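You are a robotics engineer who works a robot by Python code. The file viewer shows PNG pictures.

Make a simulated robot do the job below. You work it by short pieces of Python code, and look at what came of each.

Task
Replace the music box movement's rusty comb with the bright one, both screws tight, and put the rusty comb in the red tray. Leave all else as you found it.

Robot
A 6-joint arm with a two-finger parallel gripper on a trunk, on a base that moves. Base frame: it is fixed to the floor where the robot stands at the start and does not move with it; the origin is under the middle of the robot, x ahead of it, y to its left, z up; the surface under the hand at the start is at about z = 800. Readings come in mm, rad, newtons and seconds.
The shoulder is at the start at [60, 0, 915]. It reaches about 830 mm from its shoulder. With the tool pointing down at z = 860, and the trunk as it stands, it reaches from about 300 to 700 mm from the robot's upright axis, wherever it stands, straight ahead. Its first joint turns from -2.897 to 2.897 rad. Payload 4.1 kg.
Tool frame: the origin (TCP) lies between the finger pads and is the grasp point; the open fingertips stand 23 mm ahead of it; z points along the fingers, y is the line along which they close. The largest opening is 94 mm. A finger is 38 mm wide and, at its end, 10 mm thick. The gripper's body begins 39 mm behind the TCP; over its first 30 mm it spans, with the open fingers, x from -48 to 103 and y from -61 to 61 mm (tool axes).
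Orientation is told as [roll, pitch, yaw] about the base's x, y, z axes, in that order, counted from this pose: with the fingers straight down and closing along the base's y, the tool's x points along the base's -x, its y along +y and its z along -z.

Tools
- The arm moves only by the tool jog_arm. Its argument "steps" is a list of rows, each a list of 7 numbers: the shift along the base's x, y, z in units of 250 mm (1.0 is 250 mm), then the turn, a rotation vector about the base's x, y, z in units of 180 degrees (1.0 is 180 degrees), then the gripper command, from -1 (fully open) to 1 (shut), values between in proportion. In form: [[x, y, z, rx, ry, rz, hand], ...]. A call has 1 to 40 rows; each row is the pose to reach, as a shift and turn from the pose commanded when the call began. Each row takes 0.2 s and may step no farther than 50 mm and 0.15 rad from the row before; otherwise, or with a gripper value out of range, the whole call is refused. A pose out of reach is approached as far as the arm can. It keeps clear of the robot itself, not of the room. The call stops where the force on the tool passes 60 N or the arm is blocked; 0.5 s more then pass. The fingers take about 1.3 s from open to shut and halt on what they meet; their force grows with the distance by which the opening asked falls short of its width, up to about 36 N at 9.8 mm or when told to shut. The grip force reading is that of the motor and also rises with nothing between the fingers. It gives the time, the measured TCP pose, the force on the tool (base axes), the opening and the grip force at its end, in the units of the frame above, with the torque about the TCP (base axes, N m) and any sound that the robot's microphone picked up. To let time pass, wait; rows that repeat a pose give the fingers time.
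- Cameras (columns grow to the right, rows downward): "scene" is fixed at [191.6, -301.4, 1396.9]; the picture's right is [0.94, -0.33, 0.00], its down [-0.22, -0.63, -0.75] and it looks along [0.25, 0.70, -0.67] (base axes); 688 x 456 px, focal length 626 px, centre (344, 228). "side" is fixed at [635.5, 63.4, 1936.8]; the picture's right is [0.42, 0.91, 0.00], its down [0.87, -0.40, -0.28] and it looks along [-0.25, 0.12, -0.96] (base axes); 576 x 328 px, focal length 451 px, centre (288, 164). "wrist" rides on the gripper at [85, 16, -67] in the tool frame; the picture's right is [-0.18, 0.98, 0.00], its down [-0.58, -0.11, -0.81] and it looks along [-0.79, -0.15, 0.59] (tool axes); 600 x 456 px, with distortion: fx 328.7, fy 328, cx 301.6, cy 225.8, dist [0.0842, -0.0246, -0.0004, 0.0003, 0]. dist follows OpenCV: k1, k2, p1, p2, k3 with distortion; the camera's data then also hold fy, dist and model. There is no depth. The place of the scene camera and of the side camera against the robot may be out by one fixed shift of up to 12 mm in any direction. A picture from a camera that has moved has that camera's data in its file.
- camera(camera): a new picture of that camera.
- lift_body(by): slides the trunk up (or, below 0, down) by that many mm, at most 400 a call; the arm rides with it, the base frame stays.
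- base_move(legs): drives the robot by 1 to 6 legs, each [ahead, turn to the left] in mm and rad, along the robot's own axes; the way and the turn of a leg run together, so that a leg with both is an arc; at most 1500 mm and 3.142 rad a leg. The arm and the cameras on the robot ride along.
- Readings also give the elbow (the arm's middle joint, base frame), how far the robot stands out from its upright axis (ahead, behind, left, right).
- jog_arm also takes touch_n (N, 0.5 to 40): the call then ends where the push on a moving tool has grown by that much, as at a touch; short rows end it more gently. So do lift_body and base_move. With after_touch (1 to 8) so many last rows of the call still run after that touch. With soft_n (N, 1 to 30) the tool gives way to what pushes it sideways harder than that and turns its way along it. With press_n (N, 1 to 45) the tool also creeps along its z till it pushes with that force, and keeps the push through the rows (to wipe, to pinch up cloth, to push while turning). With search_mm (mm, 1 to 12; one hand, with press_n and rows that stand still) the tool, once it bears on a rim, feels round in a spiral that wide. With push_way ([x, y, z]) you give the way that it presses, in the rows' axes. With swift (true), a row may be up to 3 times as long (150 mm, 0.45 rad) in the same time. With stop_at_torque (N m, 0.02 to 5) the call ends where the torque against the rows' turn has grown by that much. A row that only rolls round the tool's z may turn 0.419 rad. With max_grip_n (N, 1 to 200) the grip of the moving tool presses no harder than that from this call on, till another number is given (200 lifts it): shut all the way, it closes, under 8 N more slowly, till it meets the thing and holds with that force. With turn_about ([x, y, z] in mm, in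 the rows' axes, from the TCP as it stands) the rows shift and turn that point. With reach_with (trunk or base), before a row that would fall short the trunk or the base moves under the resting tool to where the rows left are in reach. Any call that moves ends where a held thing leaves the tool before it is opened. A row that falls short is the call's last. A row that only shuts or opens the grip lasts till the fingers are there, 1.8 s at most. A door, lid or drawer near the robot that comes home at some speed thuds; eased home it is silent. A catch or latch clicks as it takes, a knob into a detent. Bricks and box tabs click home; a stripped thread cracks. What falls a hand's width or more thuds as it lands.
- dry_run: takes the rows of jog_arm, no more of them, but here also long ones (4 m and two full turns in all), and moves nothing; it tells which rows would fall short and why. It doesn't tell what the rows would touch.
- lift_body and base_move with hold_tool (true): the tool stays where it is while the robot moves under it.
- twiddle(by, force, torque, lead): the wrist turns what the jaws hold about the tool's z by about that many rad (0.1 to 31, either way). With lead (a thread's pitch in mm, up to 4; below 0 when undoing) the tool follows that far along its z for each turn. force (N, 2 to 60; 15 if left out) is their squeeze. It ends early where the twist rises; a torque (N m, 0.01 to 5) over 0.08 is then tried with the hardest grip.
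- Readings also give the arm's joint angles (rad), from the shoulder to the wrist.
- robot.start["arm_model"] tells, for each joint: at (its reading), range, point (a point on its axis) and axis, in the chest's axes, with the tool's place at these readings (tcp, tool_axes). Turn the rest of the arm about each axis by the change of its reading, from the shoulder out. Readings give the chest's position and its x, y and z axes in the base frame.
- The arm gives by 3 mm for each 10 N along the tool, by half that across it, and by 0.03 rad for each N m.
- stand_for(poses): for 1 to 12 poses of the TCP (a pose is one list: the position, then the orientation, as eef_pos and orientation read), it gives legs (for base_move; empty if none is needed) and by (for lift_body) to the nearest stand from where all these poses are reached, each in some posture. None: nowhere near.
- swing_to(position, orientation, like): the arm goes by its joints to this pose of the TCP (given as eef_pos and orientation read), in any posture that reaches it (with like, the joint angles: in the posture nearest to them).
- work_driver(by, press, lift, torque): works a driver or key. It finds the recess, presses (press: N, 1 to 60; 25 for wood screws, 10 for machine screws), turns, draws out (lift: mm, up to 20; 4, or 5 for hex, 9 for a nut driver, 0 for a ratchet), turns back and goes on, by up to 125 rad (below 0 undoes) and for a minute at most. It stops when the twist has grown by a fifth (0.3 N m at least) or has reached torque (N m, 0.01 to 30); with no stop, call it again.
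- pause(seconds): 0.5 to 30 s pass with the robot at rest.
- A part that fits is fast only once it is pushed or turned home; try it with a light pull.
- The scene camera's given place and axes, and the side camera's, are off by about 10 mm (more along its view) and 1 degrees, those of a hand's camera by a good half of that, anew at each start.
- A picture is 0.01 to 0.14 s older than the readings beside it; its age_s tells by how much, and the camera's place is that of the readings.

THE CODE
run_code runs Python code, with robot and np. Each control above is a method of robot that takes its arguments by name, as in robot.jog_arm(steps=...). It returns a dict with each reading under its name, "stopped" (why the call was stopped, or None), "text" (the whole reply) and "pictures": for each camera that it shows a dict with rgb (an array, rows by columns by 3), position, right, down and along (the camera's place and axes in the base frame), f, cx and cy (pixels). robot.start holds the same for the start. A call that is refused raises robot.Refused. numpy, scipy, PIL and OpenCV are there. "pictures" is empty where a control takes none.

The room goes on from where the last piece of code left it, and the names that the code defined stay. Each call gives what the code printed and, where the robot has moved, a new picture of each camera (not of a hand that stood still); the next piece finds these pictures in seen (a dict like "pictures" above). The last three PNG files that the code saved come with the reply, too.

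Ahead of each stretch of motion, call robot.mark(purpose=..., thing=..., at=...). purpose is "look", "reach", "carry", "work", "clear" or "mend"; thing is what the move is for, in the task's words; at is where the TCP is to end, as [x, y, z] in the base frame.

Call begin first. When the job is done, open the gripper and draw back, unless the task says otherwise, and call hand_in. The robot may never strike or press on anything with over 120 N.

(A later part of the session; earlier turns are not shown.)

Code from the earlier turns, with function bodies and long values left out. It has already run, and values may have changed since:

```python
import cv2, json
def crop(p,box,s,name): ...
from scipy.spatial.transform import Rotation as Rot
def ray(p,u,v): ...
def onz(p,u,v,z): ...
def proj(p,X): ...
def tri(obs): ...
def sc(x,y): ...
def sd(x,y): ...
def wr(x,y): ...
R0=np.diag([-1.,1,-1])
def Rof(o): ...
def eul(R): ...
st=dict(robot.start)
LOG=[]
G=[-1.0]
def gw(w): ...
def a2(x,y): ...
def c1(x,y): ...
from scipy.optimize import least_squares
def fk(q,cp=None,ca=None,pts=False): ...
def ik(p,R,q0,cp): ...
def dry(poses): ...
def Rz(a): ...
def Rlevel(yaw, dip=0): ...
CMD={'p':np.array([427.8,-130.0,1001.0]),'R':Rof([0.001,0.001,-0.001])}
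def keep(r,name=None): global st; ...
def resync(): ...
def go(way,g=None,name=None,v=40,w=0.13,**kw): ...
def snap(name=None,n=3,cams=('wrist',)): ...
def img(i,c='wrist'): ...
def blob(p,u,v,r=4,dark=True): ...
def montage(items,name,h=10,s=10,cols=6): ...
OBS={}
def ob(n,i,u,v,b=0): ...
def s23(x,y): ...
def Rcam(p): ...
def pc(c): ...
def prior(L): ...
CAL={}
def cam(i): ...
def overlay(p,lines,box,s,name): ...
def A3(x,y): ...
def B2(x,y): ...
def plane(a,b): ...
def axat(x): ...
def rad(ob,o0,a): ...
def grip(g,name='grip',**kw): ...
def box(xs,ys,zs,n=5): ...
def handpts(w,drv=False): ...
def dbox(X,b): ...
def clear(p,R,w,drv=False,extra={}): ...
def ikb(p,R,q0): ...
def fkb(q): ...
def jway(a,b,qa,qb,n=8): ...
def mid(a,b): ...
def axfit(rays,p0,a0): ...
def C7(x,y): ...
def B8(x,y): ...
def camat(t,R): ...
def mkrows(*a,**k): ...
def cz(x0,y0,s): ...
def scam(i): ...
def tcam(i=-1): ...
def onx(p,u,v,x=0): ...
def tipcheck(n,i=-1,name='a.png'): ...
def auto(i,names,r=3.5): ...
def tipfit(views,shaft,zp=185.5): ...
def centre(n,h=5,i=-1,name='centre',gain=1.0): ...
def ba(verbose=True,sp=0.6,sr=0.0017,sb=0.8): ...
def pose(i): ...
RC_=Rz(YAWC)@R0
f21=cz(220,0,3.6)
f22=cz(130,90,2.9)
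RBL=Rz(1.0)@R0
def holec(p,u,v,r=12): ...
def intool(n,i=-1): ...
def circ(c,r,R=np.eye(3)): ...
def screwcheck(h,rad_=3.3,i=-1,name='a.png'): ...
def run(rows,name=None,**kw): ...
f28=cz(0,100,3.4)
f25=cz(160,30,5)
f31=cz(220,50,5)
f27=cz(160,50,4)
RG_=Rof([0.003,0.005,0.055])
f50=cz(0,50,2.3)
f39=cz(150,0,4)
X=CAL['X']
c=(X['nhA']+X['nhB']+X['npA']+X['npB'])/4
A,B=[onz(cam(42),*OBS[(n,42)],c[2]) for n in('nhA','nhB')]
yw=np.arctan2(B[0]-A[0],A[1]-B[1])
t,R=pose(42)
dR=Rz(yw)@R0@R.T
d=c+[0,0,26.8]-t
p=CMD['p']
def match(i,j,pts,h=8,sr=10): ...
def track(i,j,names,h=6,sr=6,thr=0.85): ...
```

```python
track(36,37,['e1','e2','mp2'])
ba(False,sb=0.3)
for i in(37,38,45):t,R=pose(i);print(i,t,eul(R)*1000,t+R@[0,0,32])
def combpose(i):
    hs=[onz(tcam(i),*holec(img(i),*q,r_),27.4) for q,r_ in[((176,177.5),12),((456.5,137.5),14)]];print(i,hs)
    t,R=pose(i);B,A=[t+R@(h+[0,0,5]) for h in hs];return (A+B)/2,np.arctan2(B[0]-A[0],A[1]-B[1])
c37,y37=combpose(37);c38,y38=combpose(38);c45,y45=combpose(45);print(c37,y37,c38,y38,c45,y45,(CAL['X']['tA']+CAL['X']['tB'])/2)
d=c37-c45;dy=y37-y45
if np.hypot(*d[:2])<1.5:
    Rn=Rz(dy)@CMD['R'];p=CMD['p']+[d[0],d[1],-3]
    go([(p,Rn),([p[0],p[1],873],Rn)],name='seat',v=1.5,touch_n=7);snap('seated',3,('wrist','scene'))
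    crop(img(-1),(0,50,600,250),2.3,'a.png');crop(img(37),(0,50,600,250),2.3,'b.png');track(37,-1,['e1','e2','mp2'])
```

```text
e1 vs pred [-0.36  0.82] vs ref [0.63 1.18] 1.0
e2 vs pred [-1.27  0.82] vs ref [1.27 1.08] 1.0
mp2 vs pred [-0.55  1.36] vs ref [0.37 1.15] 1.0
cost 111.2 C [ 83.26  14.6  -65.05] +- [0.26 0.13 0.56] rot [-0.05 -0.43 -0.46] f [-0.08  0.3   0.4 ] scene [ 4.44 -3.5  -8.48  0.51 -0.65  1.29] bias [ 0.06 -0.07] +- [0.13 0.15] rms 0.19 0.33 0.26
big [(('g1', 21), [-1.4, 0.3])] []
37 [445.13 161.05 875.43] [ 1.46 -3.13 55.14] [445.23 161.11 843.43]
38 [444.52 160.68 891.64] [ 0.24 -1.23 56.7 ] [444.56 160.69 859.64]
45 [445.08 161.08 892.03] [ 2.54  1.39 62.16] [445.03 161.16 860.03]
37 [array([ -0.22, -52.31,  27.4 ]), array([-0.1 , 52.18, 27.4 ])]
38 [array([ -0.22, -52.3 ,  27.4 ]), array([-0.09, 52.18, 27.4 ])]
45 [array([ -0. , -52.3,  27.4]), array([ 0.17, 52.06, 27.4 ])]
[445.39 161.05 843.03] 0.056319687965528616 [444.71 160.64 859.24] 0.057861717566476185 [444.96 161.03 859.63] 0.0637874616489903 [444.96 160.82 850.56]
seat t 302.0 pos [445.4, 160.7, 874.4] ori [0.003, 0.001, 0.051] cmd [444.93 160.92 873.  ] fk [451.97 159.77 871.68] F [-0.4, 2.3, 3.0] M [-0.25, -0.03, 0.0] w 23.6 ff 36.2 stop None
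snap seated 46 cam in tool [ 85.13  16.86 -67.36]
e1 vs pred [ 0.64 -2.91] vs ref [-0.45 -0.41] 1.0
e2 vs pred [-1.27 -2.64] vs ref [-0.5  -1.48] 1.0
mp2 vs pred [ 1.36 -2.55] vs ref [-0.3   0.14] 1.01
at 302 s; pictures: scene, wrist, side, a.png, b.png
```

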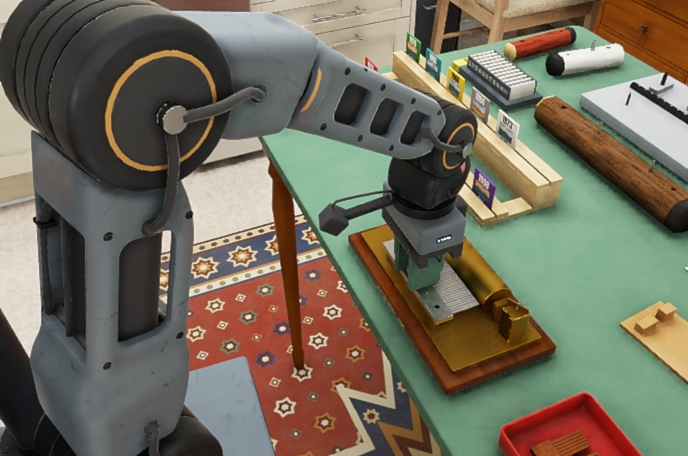

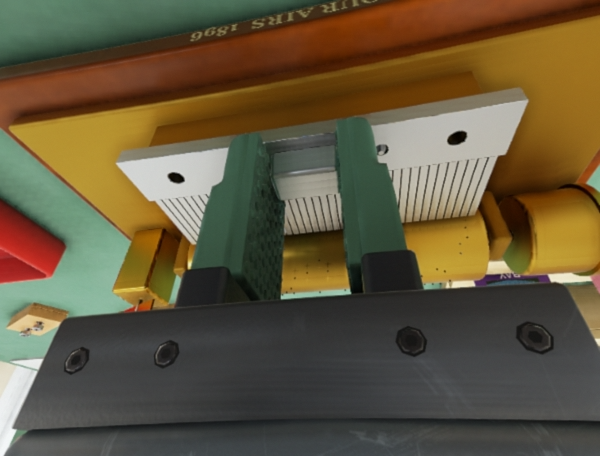

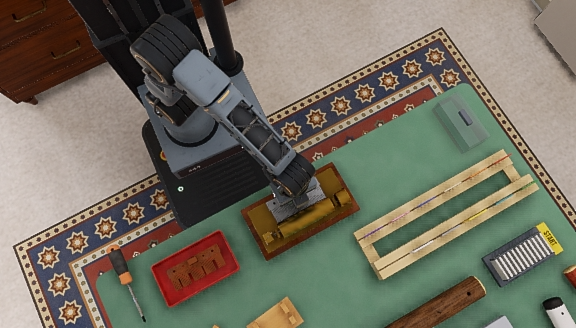

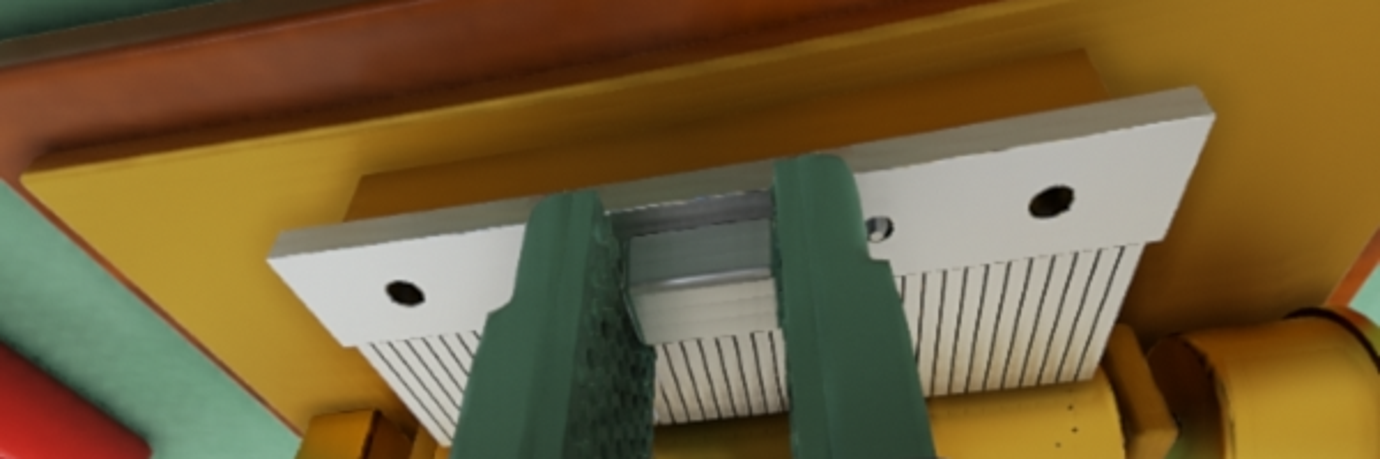

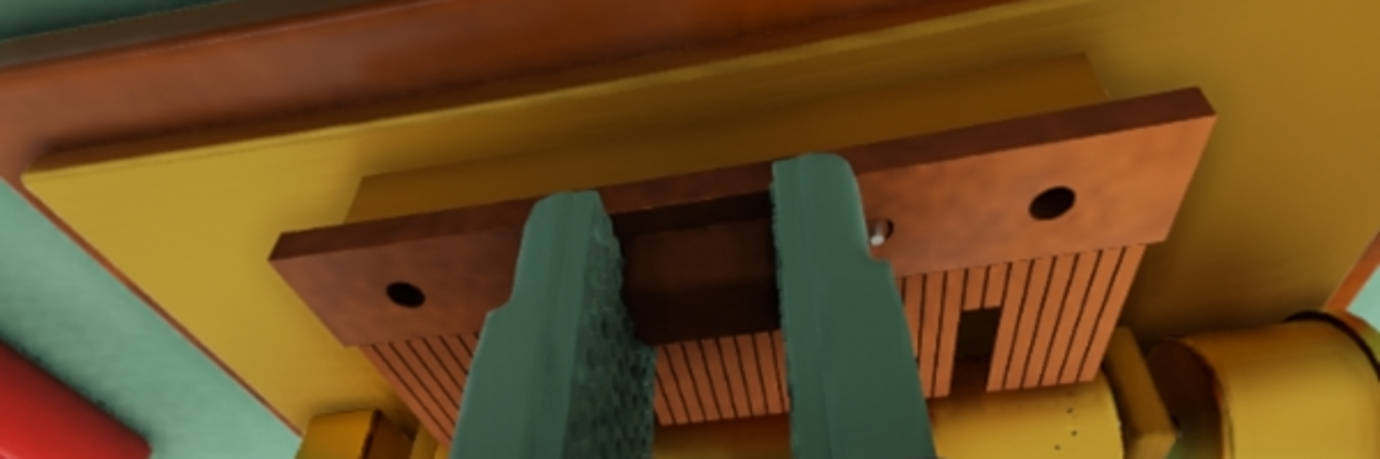

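```python
robot.mark(purpose='clear',thing='bright comb',at=[445,161,912])
grip(gw(33),'open')
go([([445,161,912],RC_)],name='off comb',v=20);snap('off comb',3,('wrist','scene'))
overlay(cam(-1),[[CAL['X'][n]] for n in('hA','hB','tA','tB','c1','c2','c3','c4','e1','e2','mp2')],(40,0,520,180),2.9,'a.png')
robot.mark(purpose='reach',thing='screw',at=[667.5,-144.3,839.3])
go([([470,125,938],Rz(0.15)@R0),([635,-100,915],Rz(0.85)@R0),([667.5,-144.3,872],RBL),([667.5,-144.3,851],RBL)],name='over s1',g=gw(21),v=32);snap('over s1')
overlay(cam(-1),[[CAL['X'][n]] for n in('bc1','bc2','bc3','bc4','bc5','bc6')],(160,30,380,190),5,'b.png')
```

```text
open t 303.3 pos [445.5, 160.8, 874.0] ori [0.003, 0.001, 0.051] cmd [444.93 160.92 873.  ] fk [451.96 159.36 871.07] F [0.4, 0.8, -0.2] M [-0.01, -0.04, 0.01] w 33.5 ff 0.2 stop None
    mean force: [0.1, -0.15, 0.03]
off comb t 304.5 pos [446.2, 159.4, 911.2] ori [0.002, -0.002, 0.059] cmd [445. 161. 912.] fk [452.79 158.99 908.38] F [-0.7, -0.1, 0.4] M [-0.01, 0.04, 0.0] w 33.5 ff 0.0 stop None
snap off comb 47 cam in tool [ 85.07  17.79 -68.13]
over s1 t 307.9 pos [668.4, -144.6, 850.7] ori [0.0, -0.003, 1.001] cmd [ 667.5 -144.3  851. ] fk [ 674.06 -146.47  845.79] F [0.5, -1.2, 0.2] M [0.02, 0.0, -0.01] w 20.6 ff 0.2 stop None
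snap over s1 48 cam in tool [ 85.2   17.26 -67.46]
at 308 s; pictures: scene, wrist, side, a.png, b.png
```

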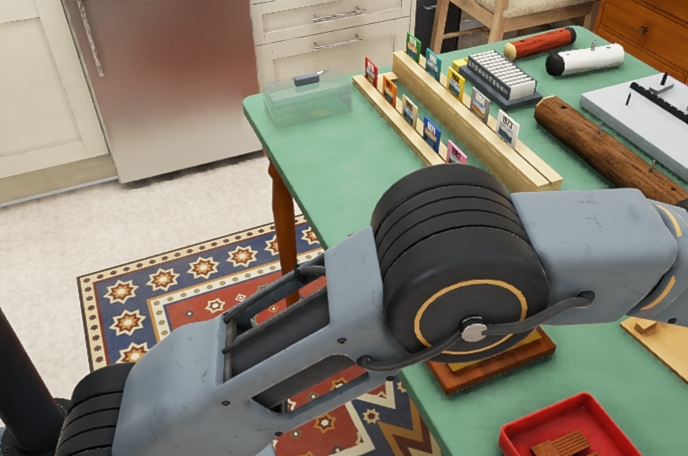

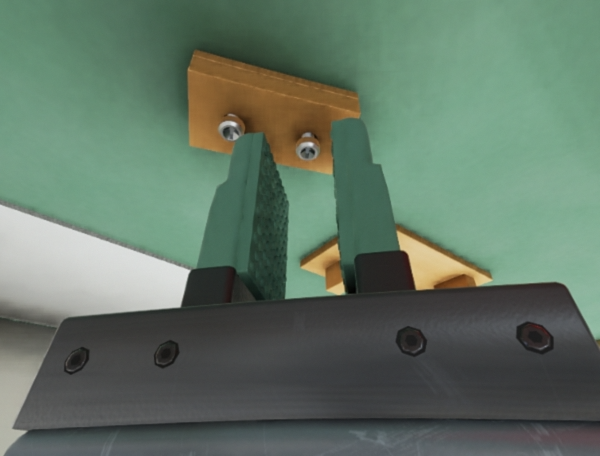

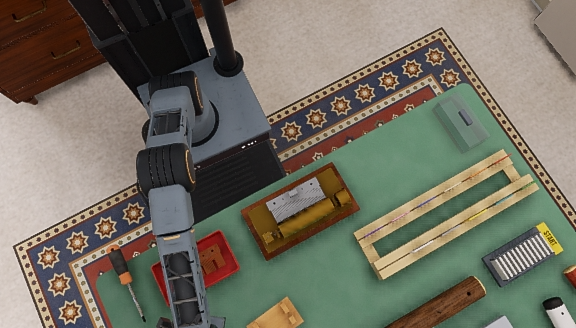

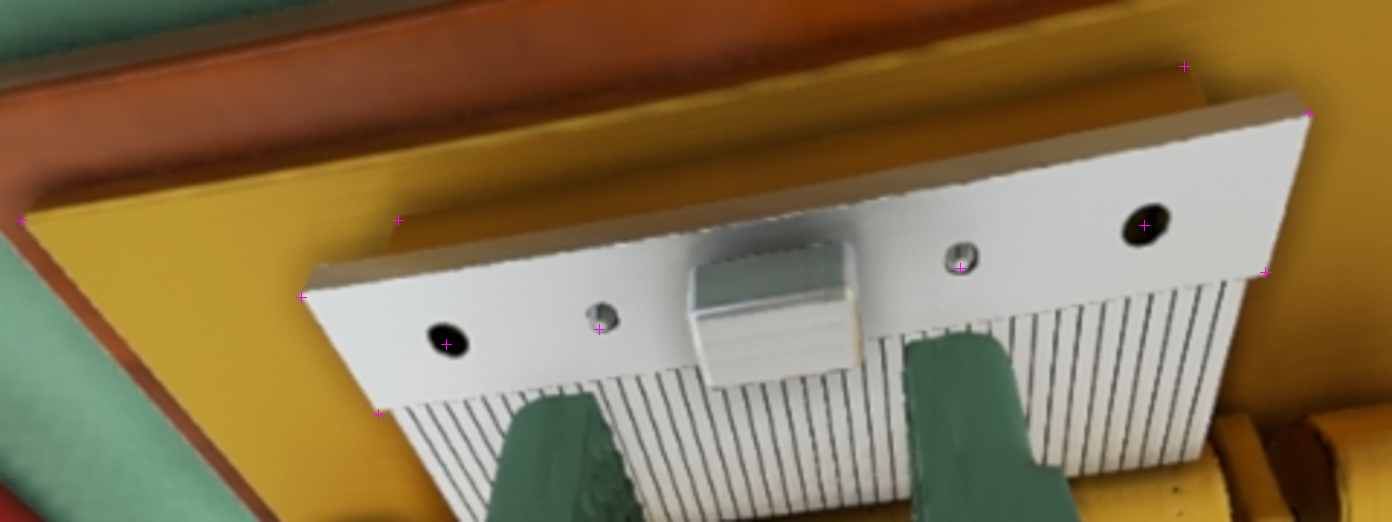

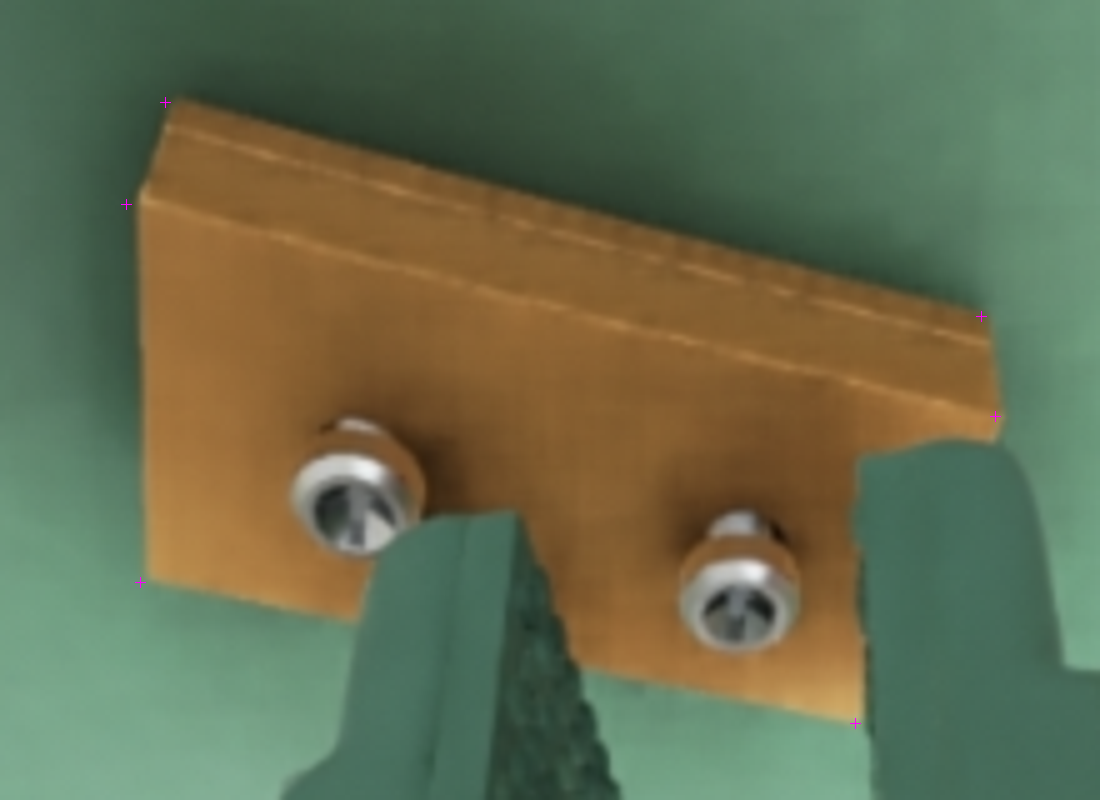

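```python
f47=cz(40,0,2.9);f34=cz(220,60,5)
for n,q in dict(bc1=(146,580),bc2=(138,196),bc3=(177,96),bc4=(1002,417),bc5=(988,315),w1=(738,616),w2=(354,518)).items():ob(n,48,*f25(*q))
ob('w1',27,*f27(580,502));ob('w1',31,*f31(825,598));ob('w1',32,*f31(792,626));ob('w2',34,*f34(437,590))
for n,q in dict(bc2=(284,260),bc3=(295,155),bc4=(1066,439),bc5=(1030,333),bc6=(865,714)).items():ob(n,32,*f31(*q))
for n,q in dict(bc2=(270,306),bc3=(279,186),bc4=(1084,484),bc5=(1045,367)).items():ob(n,34,*f34(*q))
ob('hB',47,*holec(img(47),*f47(448,340),10));ob('hA',47,*holec(img(47),*f47(1146,224),11))
for n,q in dict(c1=(301,291),c2=(1311,114),c3=(378,411),c4=(1267,273),mp2=(22,217),e2=(1186,66)).items():ob(n,47,*f47(*q))
ba(['w1','w2','hA','hB'],sb=0.3)
t,R=pose(48);d=CAL['X']['w1']-R@[0,0,19.4]-t;print(t,d)
if np.hypot(*d[:2])<3 and -14<d[2]<-9:
    go([(CMD['p']+[d[0],d[1],-3],RBL),(CMD['p']+d,RBL)],name='at w1',v=5);snap('at w1')
    grip(1,'pinch',max_grip_n=25);snap('w1 shut')
    a=img(-2)['rgb'][120:200,275:335];b=img(-1)['rgb'][120:200,275:335];c_=img(26)['rgb'][120:200,275:335];crop(np.hstack([a,b,c_]),(0,0,180,80),7.5,'b.png')
    if 7<st['grip_width']<9.5:
        h=(CAL['X']['hB']+[*CAL['X']['sB2'][:2],848.2])/2
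        robot.mark(purpose='carry',thing='screw',at=[h[0],h[1],875.5])
        go([(CMD['p']+[0,0,14],None),(CMD['p']+[0,0,40],None),([625,-95,935],None),([480,70,950],None),([h[0]-.5,h[1],915],None),([h[0]-.5,h[1],887.5],None)],name='over hB',v=28);snap('over hB',3,('wrist','scene'))
        overlay(cam(-1),[[CAL['X'][n]] for n in('hA','hB','tA','tB','c1','c2','c3','c4','e1','e2','mp2')],(130,0,600,280),2.9,'c.png');STIP=np.array([0,-0.2,35.]);screwcheck(h)
```

```text
cost 137.1 C [ 83.26  14.61 -65.07] +- [0.26 0.13 0.56] rot [-0.04 -0.43 -0.46] f [-0.07  0.3   0.4 ] scene [ 4.46 -3.6  -8.55  0.51 -0.66  1.3 ] bias [ 0.05 -0.04] +- [0.13 0.15] rms 0.2 0.33 0.26
big [(('g1', 21), [-1.4, 0.3]), (('e1', 28), [1.0, -0.1])] []
hA [442.08 212.81 848.06] +- [0.72 0.42 1.08]
hB [447.77 109.08 848.35] +- [0.39 0.33 0.68]
w1 [ 667.42 -144.83  820.53] +- [0.51 0.64 0.97]
w2 [ 681.48 -169.82  820.48] +- [0.66 0.48 1.  ]
[ 667.98 -144.63  851.28] [ -0.61  -0.26 -11.35]
at w1 t 309.1 pos [667.7, -144.7, 840.3] ori [-0.001, -0.003, 1.001] cmd [ 666.89 -144.56  839.65] fk [ 673.63 -146.34  834.65] F [0.1, 0.3, 0.6] M [-0.02, 0.0, -0.02] w 20.6 ff 0.1 stop None
snap at w1 49 cam in tool [ 84.49  16.45 -67.47]
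pinch t 310.7 pos [667.9, -145.1, 840.1] ori [-0.002, -0.005, 1.001] cmd [ 666.89 -144.56  839.65] fk [ 673.91 -146.17  834.17] F [0.1, 0.2, 0.6] M [0.0, 0.01, -0.01] w 7.3 ff 24.7 stop None
    mean force: [0.01, -0.02, 0.34]
snap w1 shut 50 cam in tool [ 83.43  16.98 -67.25]
over hB t 314.5 pos [449.0, 107.1, 885.6] ori [0.001, -0.003, 0.999] cmd [447.28 109.   887.5 ] fk [454.75 106.39 882.3 ] F [-0.3, 0.3, -0.2] M [0.0, 0.01, 0.02] w 7.3 ff 24.3 stop None
snap over hB 51 cam in tool [ 84.31  17.39 -67.74]
pose [448.25 108.25 886.6 ] cmd [447.28 109.   887.5 ] lean [2.14 5.49] tip-hole [ 0.71 -0.67  3.33]
at 315 s; pictures: scene, wrist, side, b.png, c.png, a.png
```

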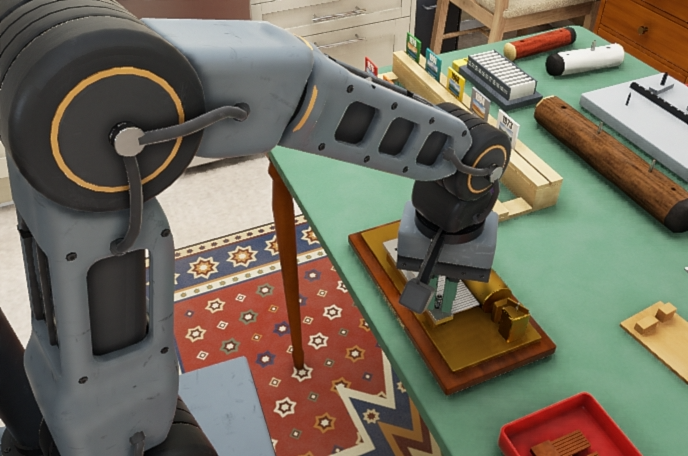

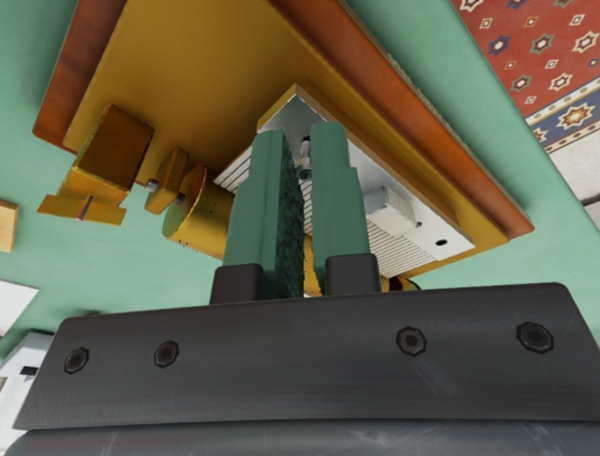

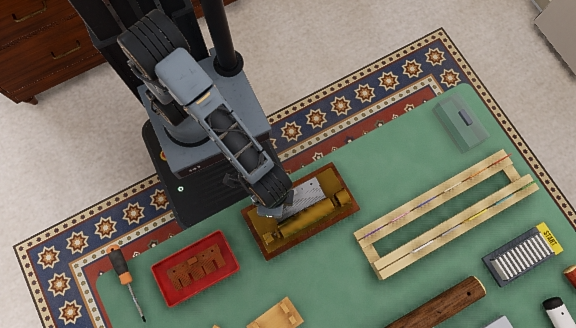

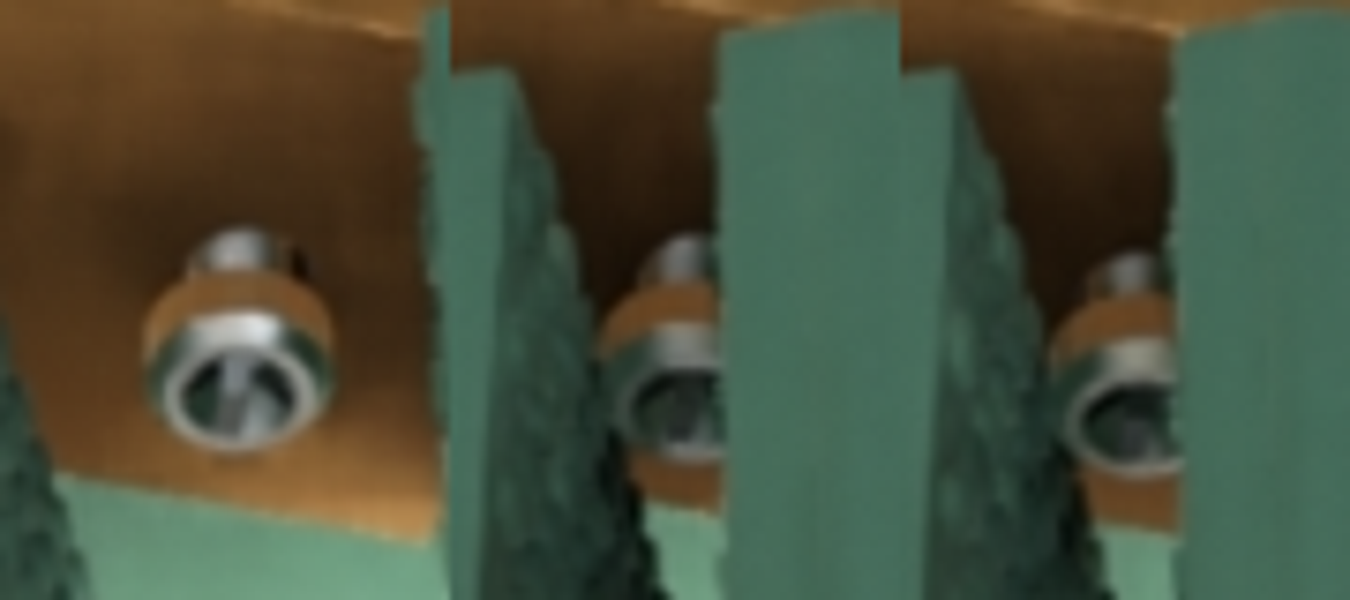

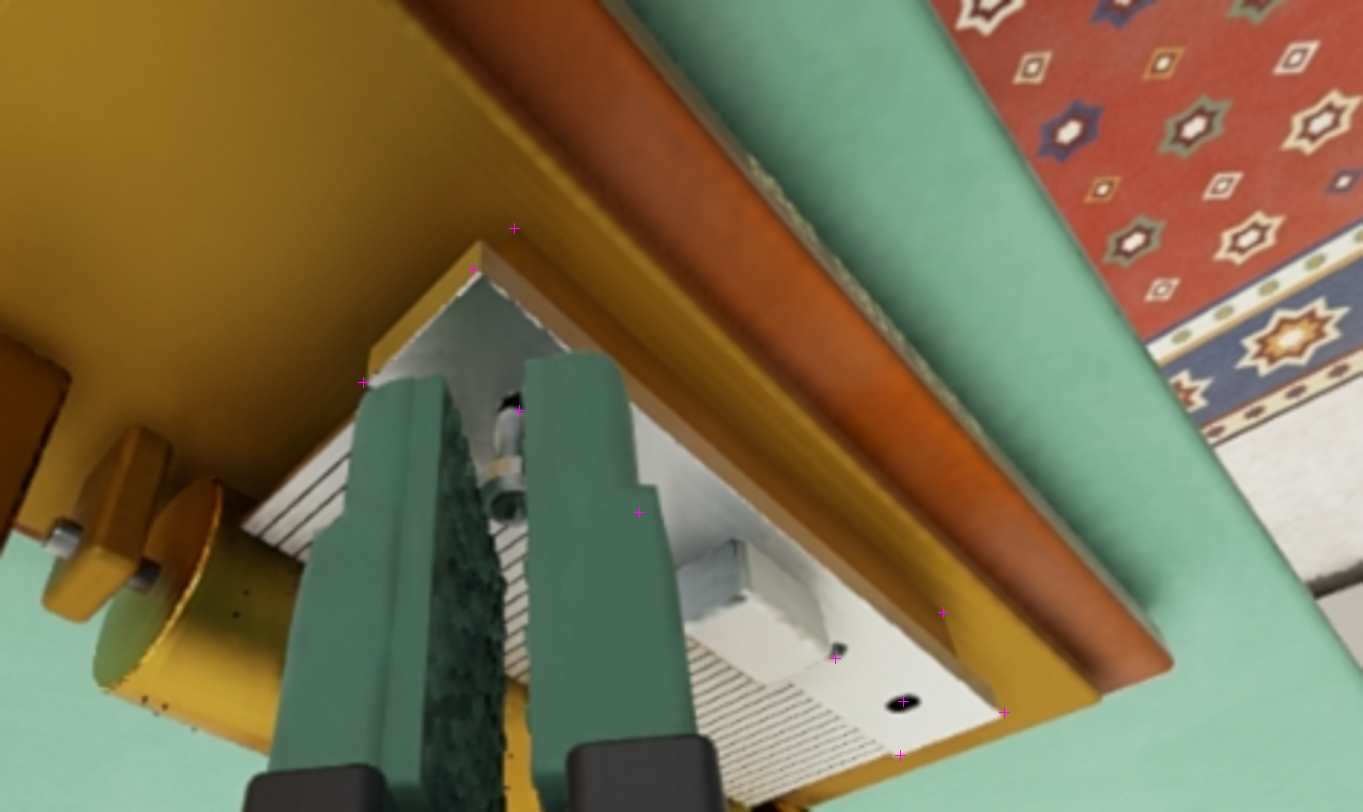

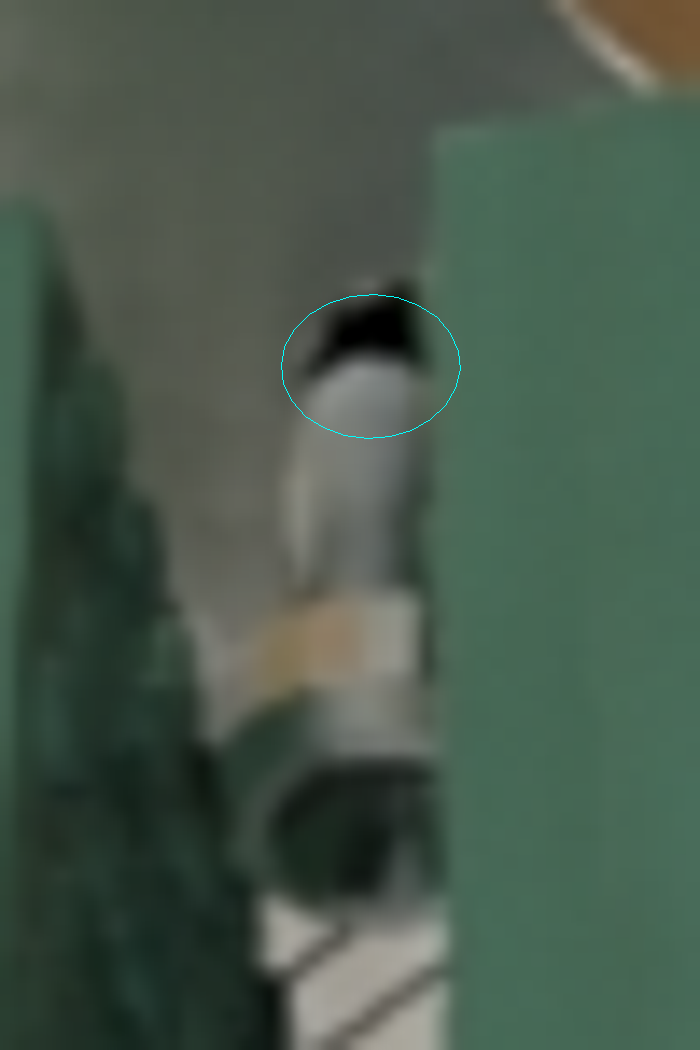

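```python
f51=cz(130,0,2.9)
ob('hA',51,*holec(img(51),*f51(902,703),9))
for n,q in dict(c1=(482,272),c2=(1005,715),c4=(899,757),mp3=(1103,698)).items():ob(n,51,*f51(*q))
ba(['hA','hB','sB2','sA2'],sb=0.3)
STIP=np.array([-0.1,-0.2,35.9])
e=screwcheck('hB',3,-1,'c.png')
go([(CMD['p']-[e[0],e[1],e[2]-1.5],None)],name='corr');snap('over hB2')
track(51,-1,['hA','c1','c2','c4','mp3'])
def refit(i=-1):
    i=i%len(LOG);t0,R0_=prior(LOG[i]);R0_=CAL['B']@R0_;ks=[k for k in OBS if k[1]==i and k[0] in CAL['X']];Xs=np.array([CAL['X'][k[0]] for k in ks]);uv=np.array([OBS[k] for k in ks])
    def f(x):
        t=t0+x[:3]*.6;R=Rot.from_rotvec(x[3:]*.0017).as_matrix()@R0_
        return np.r_[((pc(((Xs-t)@R-CAL['C'])@CAL['RC'])-uv)/.3).ravel(),x]
    x=least_squares(f,np.zeros(6)).x;CAL['V'][i]=(t0+x[:3]*.6,Rot.from_rotvec(x[3:]*.0017).as_matrix()@R0_)
refit();e=screwcheck('hB')
```

```text
cost 146.7 C [ 83.32  14.58 -65.11] +- [0.25 0.13 0.56] rot [-0.04 -0.41 -0.44] f [-0.06  0.32  0.4 ] scene [ 4.24 -3.21 -8.43  0.48 -0.62  1.29] bias [ 0.03 -0.04] +- [0.13 0.14] rms 0.2 0.33 0.26
big [(('g1', 21), [-1.4, 0.3]), (('e1', 28), [1.0, -0.1])] []
hA [442.3  212.96 847.86] +- [0.34 0.26 0.66]
hB [447.71 109.11 848.41] +- [0.38 0.32 0.68]
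sA2 [441.85 212.84 853.98] +- [0.28 0.25 0.61]
sB2 [447.76 108.96 853.88] +- [0.31 0.21 0.64]
pose [448.52 107.44 886.69] cmd [447.28 109.   887.5 ] lean [2.34 5.35] tip-hole [ 1.11 -1.5   2.38]
corr t 315.5 pos [447.5, 108.5, 885.9] ori [0.001, -0.003, 0.999] cmd [446.17 110.51 886.62] fk [453.73 107.98 881.96] F [-0.5, -0.2, -1.0] M [0.02, 0.0, 0.02] w 7.3 ff 24.6 stop None
snap over hB2 52 cam in tool [ 83.03  16.31 -67.53]
hA vs pred [0.09 1.91] vs ref [-2.77  0.82] 1.0
c1 vs pred [1.82 2.  ] vs ref [-5.83  0.01] 0.87
c2 vs pred [-0.36  1.55] vs ref [-3.19  0.88] 1.0
c4 vs pred [-0.64  1.45] vs ref [-2.8   0.96] 1.0
mp3 vs pred [-0.36  0.64] vs ref [-2.34  0.7 ] 1.0
pose [447.32 109.08 886.07] cmd [446.17 110.51 886.62] lean [2.26 4.12] tip-hole [-0.09  0.09  1.77]
at 316 s; pictures: scene, wrist, side, c.png, a.png
```

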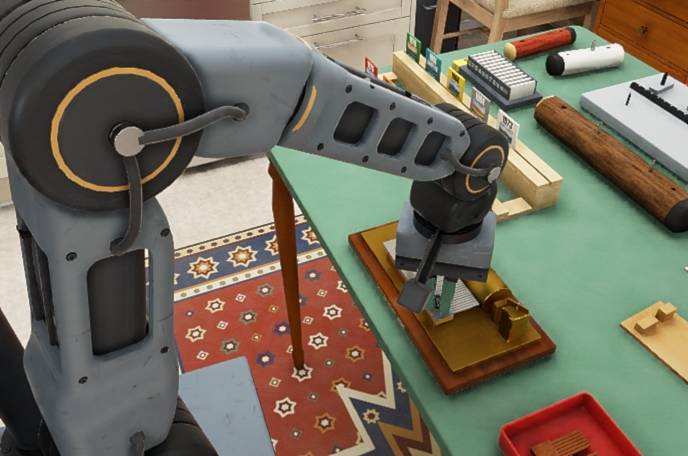

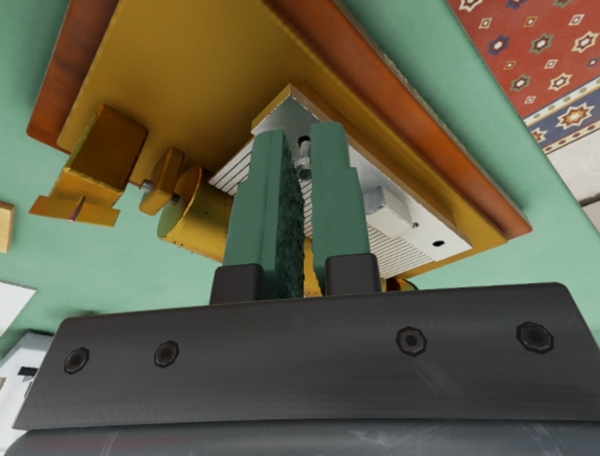

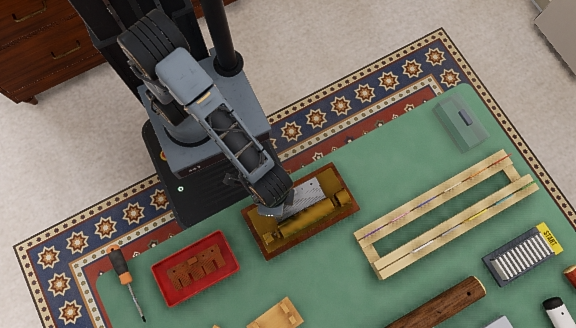

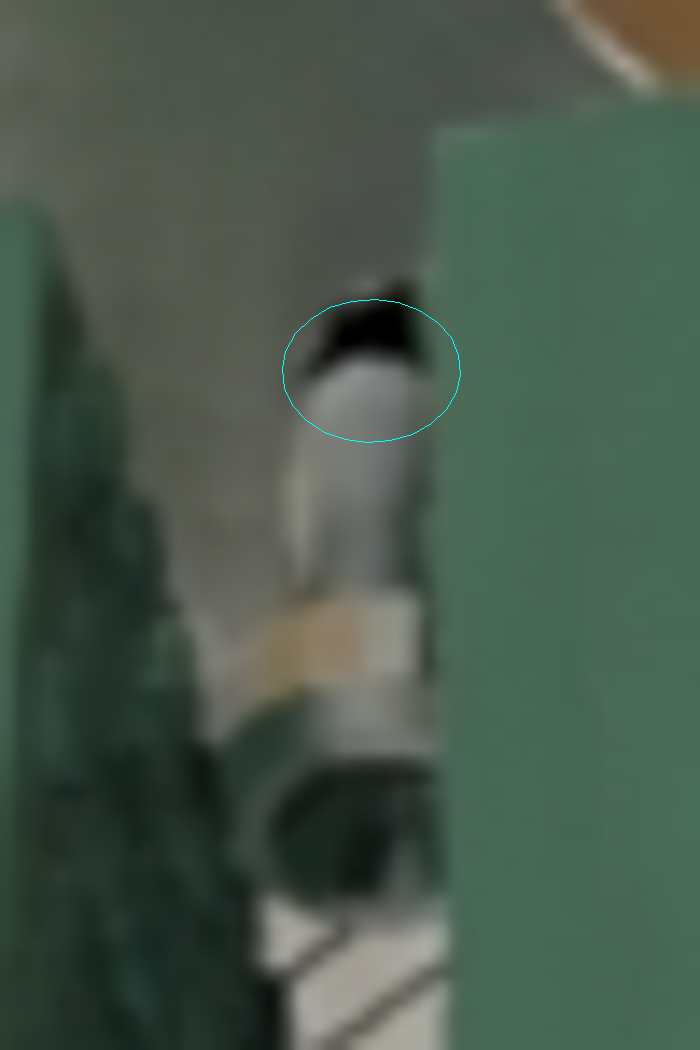

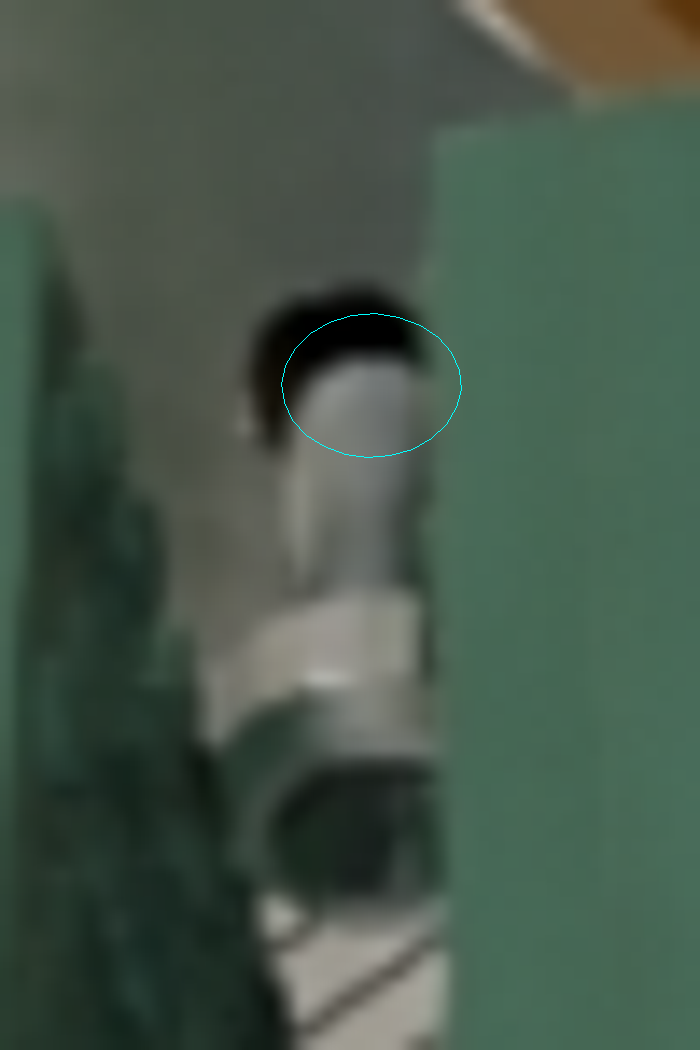

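```python
p=CMD['p']+[0.15,-0.35,-0.5]
go([(p,None),([p[0],p[1],874.5],None)],name='into hB',v=1.2,touch_n=2);snap('in hB',3,('wrist','scene'))
track(51,-1,['hA','c1','c2','c4','mp3']);refit();e=screwcheck('hB')
```

```text
into hB t 318.1 pos [447.9, 110.1, 877.3] ori [0.0, -0.005, 0.999] cmd [446.32 110.16 874.5 ] fk [454.07 108.08 873.75] F [0.1, 1.4, -1.5] M [-0.01, -0.03, -0.01] w 7.3 ff 24.5 stop stopped in row 10: the force on the tool changed by as much as was asked; the commanded pose now lies on the row's line, as far along as the tool got
    stopped in row 10: the force on the tool changed by as much as was asked; the commanded pose now lies on the row's line, as far along as the tool got
snap in hB 53 cam in tool [ 84.52  16.74 -67.32]
hA vs pred [2.27 1.27] vs ref [ 2.57 13.62] 1.0
c1 vs pred [2.27 4.36] vs ref [-7.8  17.65] 0.82
c2 vs pred [1.36 0.45] vs ref [ 2.77 13.24] 0.92
c4 vs pred [ 1.73 -0.09] vs ref [ 2.48 12.37] 0.91
mp3 vs pred [0.55 0.09] vs ref [ 2.92 11.17] 1.0
pose [447.74 109.14 877.28] cmd [446.32 110.16 877.3 ] lean [2.   6.34] tip-hole [ 0.32  0.23 -7.03]
at 318 s; pictures: scene, wrist, side, a.png
```

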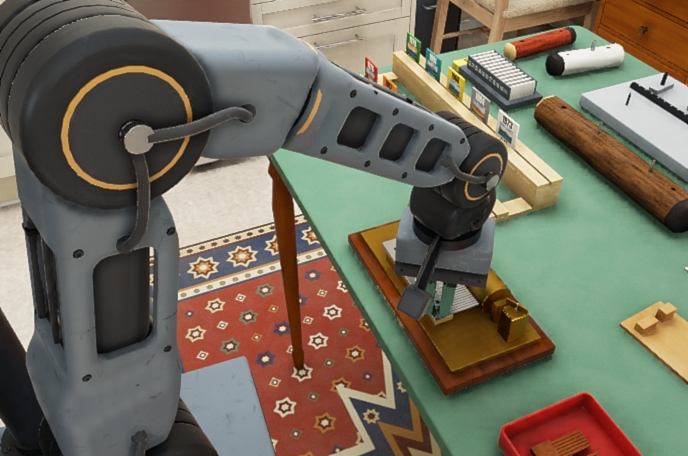

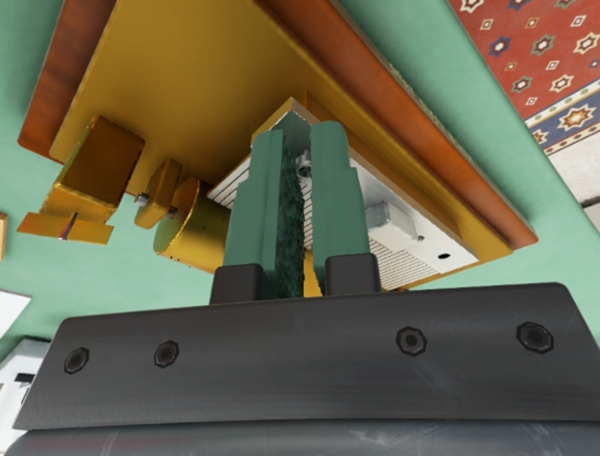

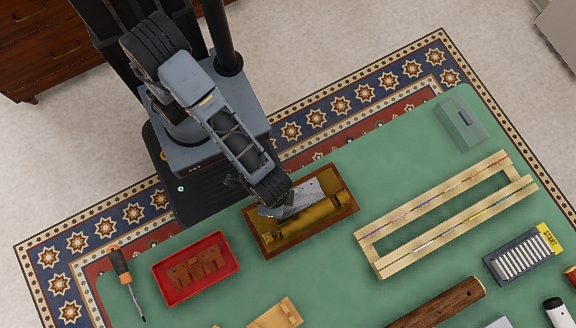

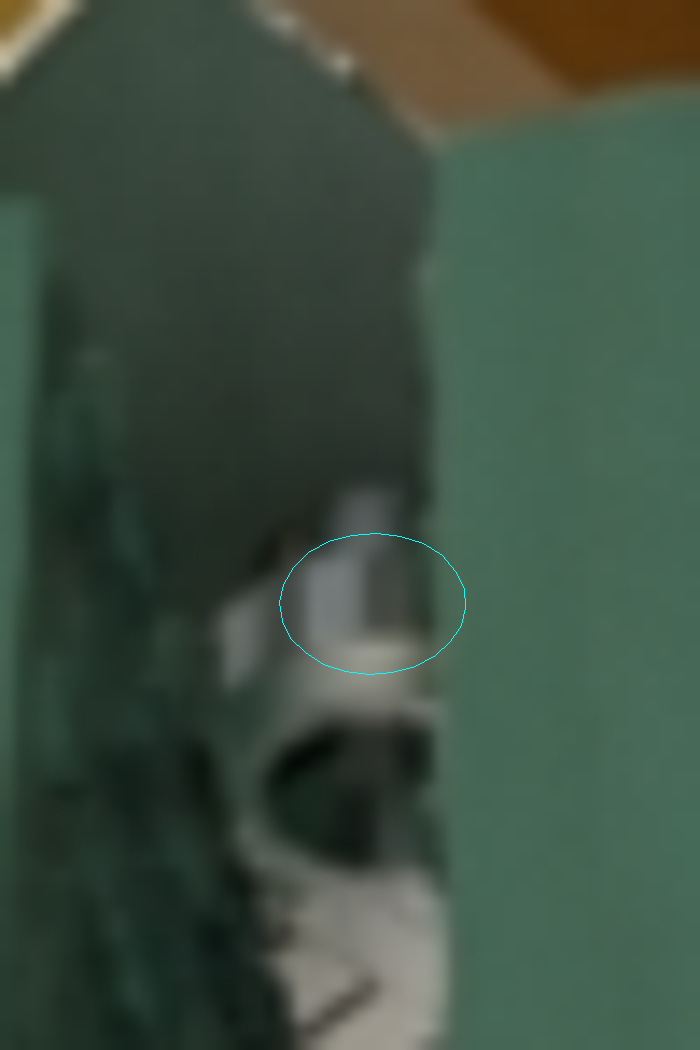

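```python
fz2=cz(280,115,14)
o,d=ray(cam(-1),*fz2(362,793));hb=CAL['X']['hB']
s=((hb[:2]-o[:2])@d[:2])/(d[:2]@d[:2]);H=o+s*d;print('head',H,'in tool',intool(H))
o,d=ray(tcam(-2),*fz2(368,832));print('before',o+d*(20.4-o[2])/d[2])
def gam(a,g=0.6):return (255*(a/255.)**g).astype(np.uint8)
crop(gam(np.hstack([img(k)['rgb'][125:195,280:330] for k in(50,52,53)])),(0,0,150,70),9,'a.png')
crop(img(-1,'scene'),(410,280,470,330),16,'b.png')
```

```text
head [448.   108.85 855.86] in tool [ 0.24 -0.41 21.42]
before [-0.17 -0.33 20.4 ]
at 318 s; pictures: a.png, b.png
```

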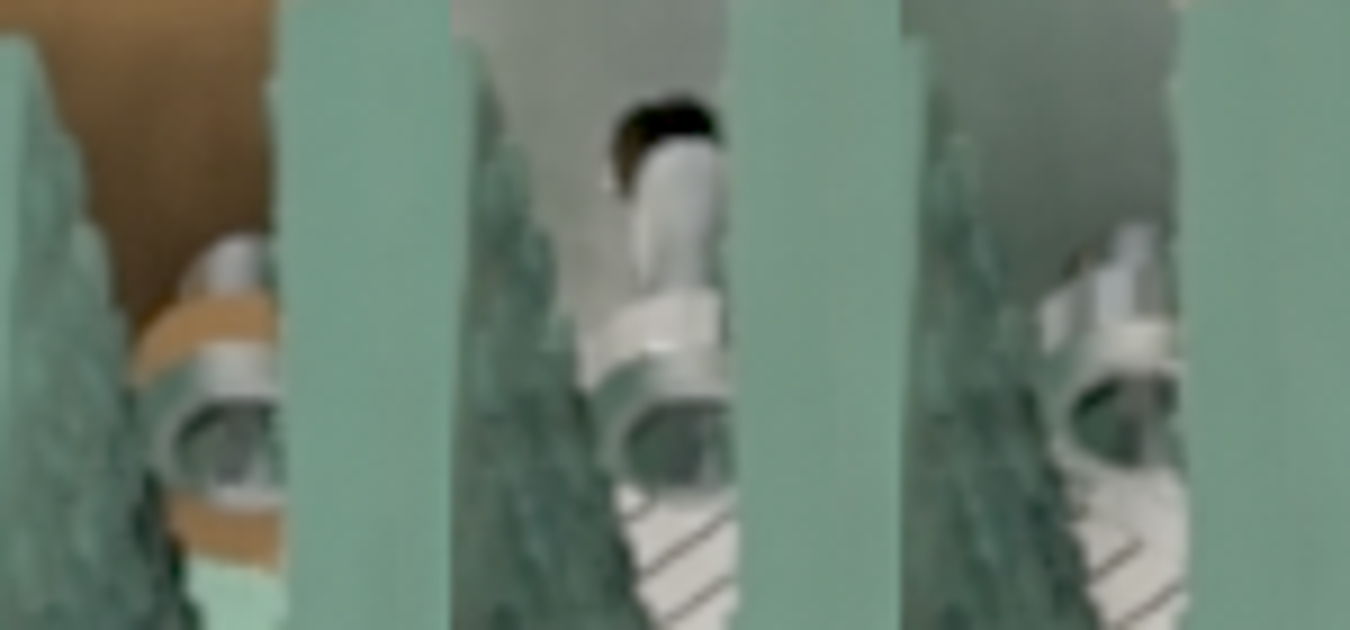

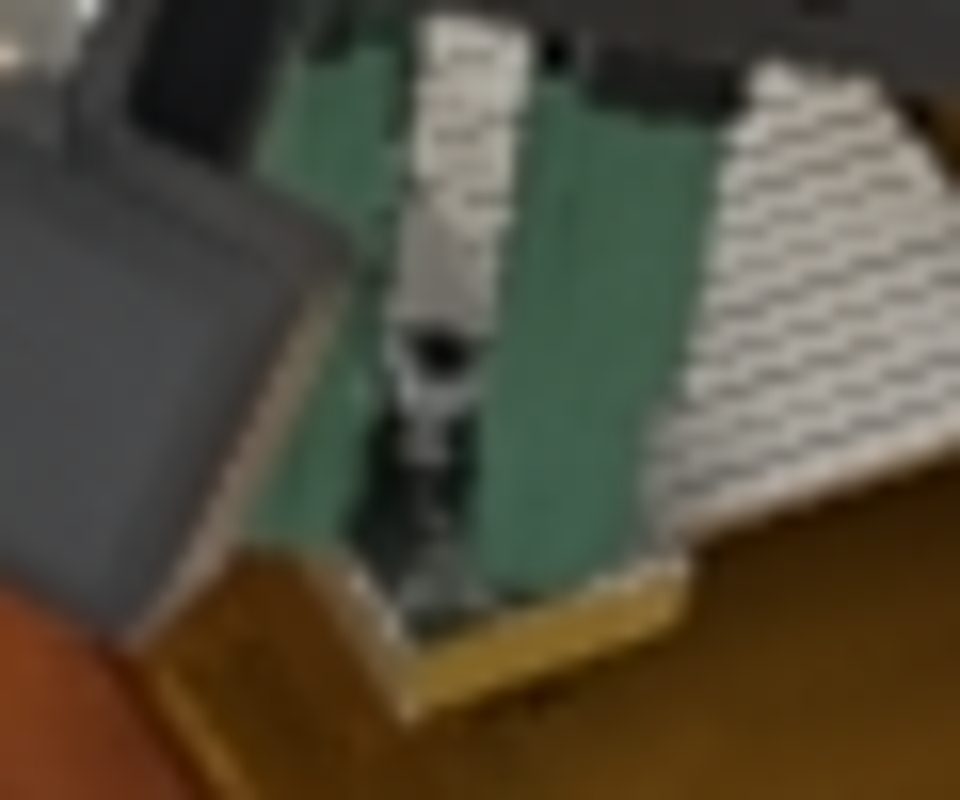

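```python
robot.mark(purpose='work',thing='screw',at=[447.7,109,873.7])
g=gw(17);run([[0,0,0,0,0,0,g],[0,-0.3/250,-1.8/250,0,0,0,g]],'deeper');snap('deeper B')
track(53,-1,['hA','c2','c4','mp3']);refit();print(pose(-1)[0],intool([447.76,108.96,855.9]))
crop(gam(img(-1)['rgb'][135:205,275:340]),(0,0,65,70),9,'b.png')
r=robot.twiddle(by=22,force=15,lead=0.55);keep(r,'twiddle in B');print(r['joint angles']);resync();G[0]=gw(r['grip_width'])
snap('tw in B',3,('wrist','scene'));del LOG[-1]['cmd'];CMD['p']=prior(LOG[-1])[0];crop(gam(img(-1)['rgb'][135:205,275:340]),(0,0,65,70),9,'a.png')
overlay(cam(-1),[[CAL['X'][n]] for n in('sB','hA','tA','tB','c1','c2','c3','c4','e1','e2','mp2','mp3')],(0,0,600,300),2.3,'c.png')
```

```text
deeper t 319.1 pos [447.2, 108.3, 875.3] ori [0.0, -0.005, 0.999] cmd [446.32 109.86 875.5 ] fk [453.29 107.41 871.64] F [0.3, -0.4, -0.4] M [0.02, -0.01, -0.04] w 17.6 ff 0.0 stop None
snap deeper B 54 cam in tool [ 84.05  16.57 -67.92]
hA vs pred [1.45 0.27] vs ref [0.71 2.83] 1.01
c2 vs pred [ 0.45 -0.55] vs ref [0.69 2.8 ] 0.99
c4 vs pred [ 1.36 -1.36] vs ref [1.09 2.3 ] 1.0
mp3 vs pred [-0.45 -0.64] vs ref [0.47 2.42] 1.0
[447.31 107.91 876.18] [-0.99  0.14 20.29]
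twiddle in B t 364.7 pos [445.9, 107.6, 873.5] ori [0.009, 0.013, -2.167] cmd [446.32 109.86 875.5 ] fk [451.92 107.13 868.87] F [-0.2, -0.3, 0.3] M [-0.01, 0.0, -0.02] w 14.8 ff 0.0 stop None
    mean force: [0.51, 0.33, -0.44]
    fingers rolled: 21.991
    strokes: 8
[-0.312, 0.077, 0.0, 2.154, 0.005, 0.904, 2.477]
snap tw in B 55 cam in tool [ 86.48  15.26 -66.45]
at 365 s; pictures: scene, wrist, side, b.png, a.png, c.png
```

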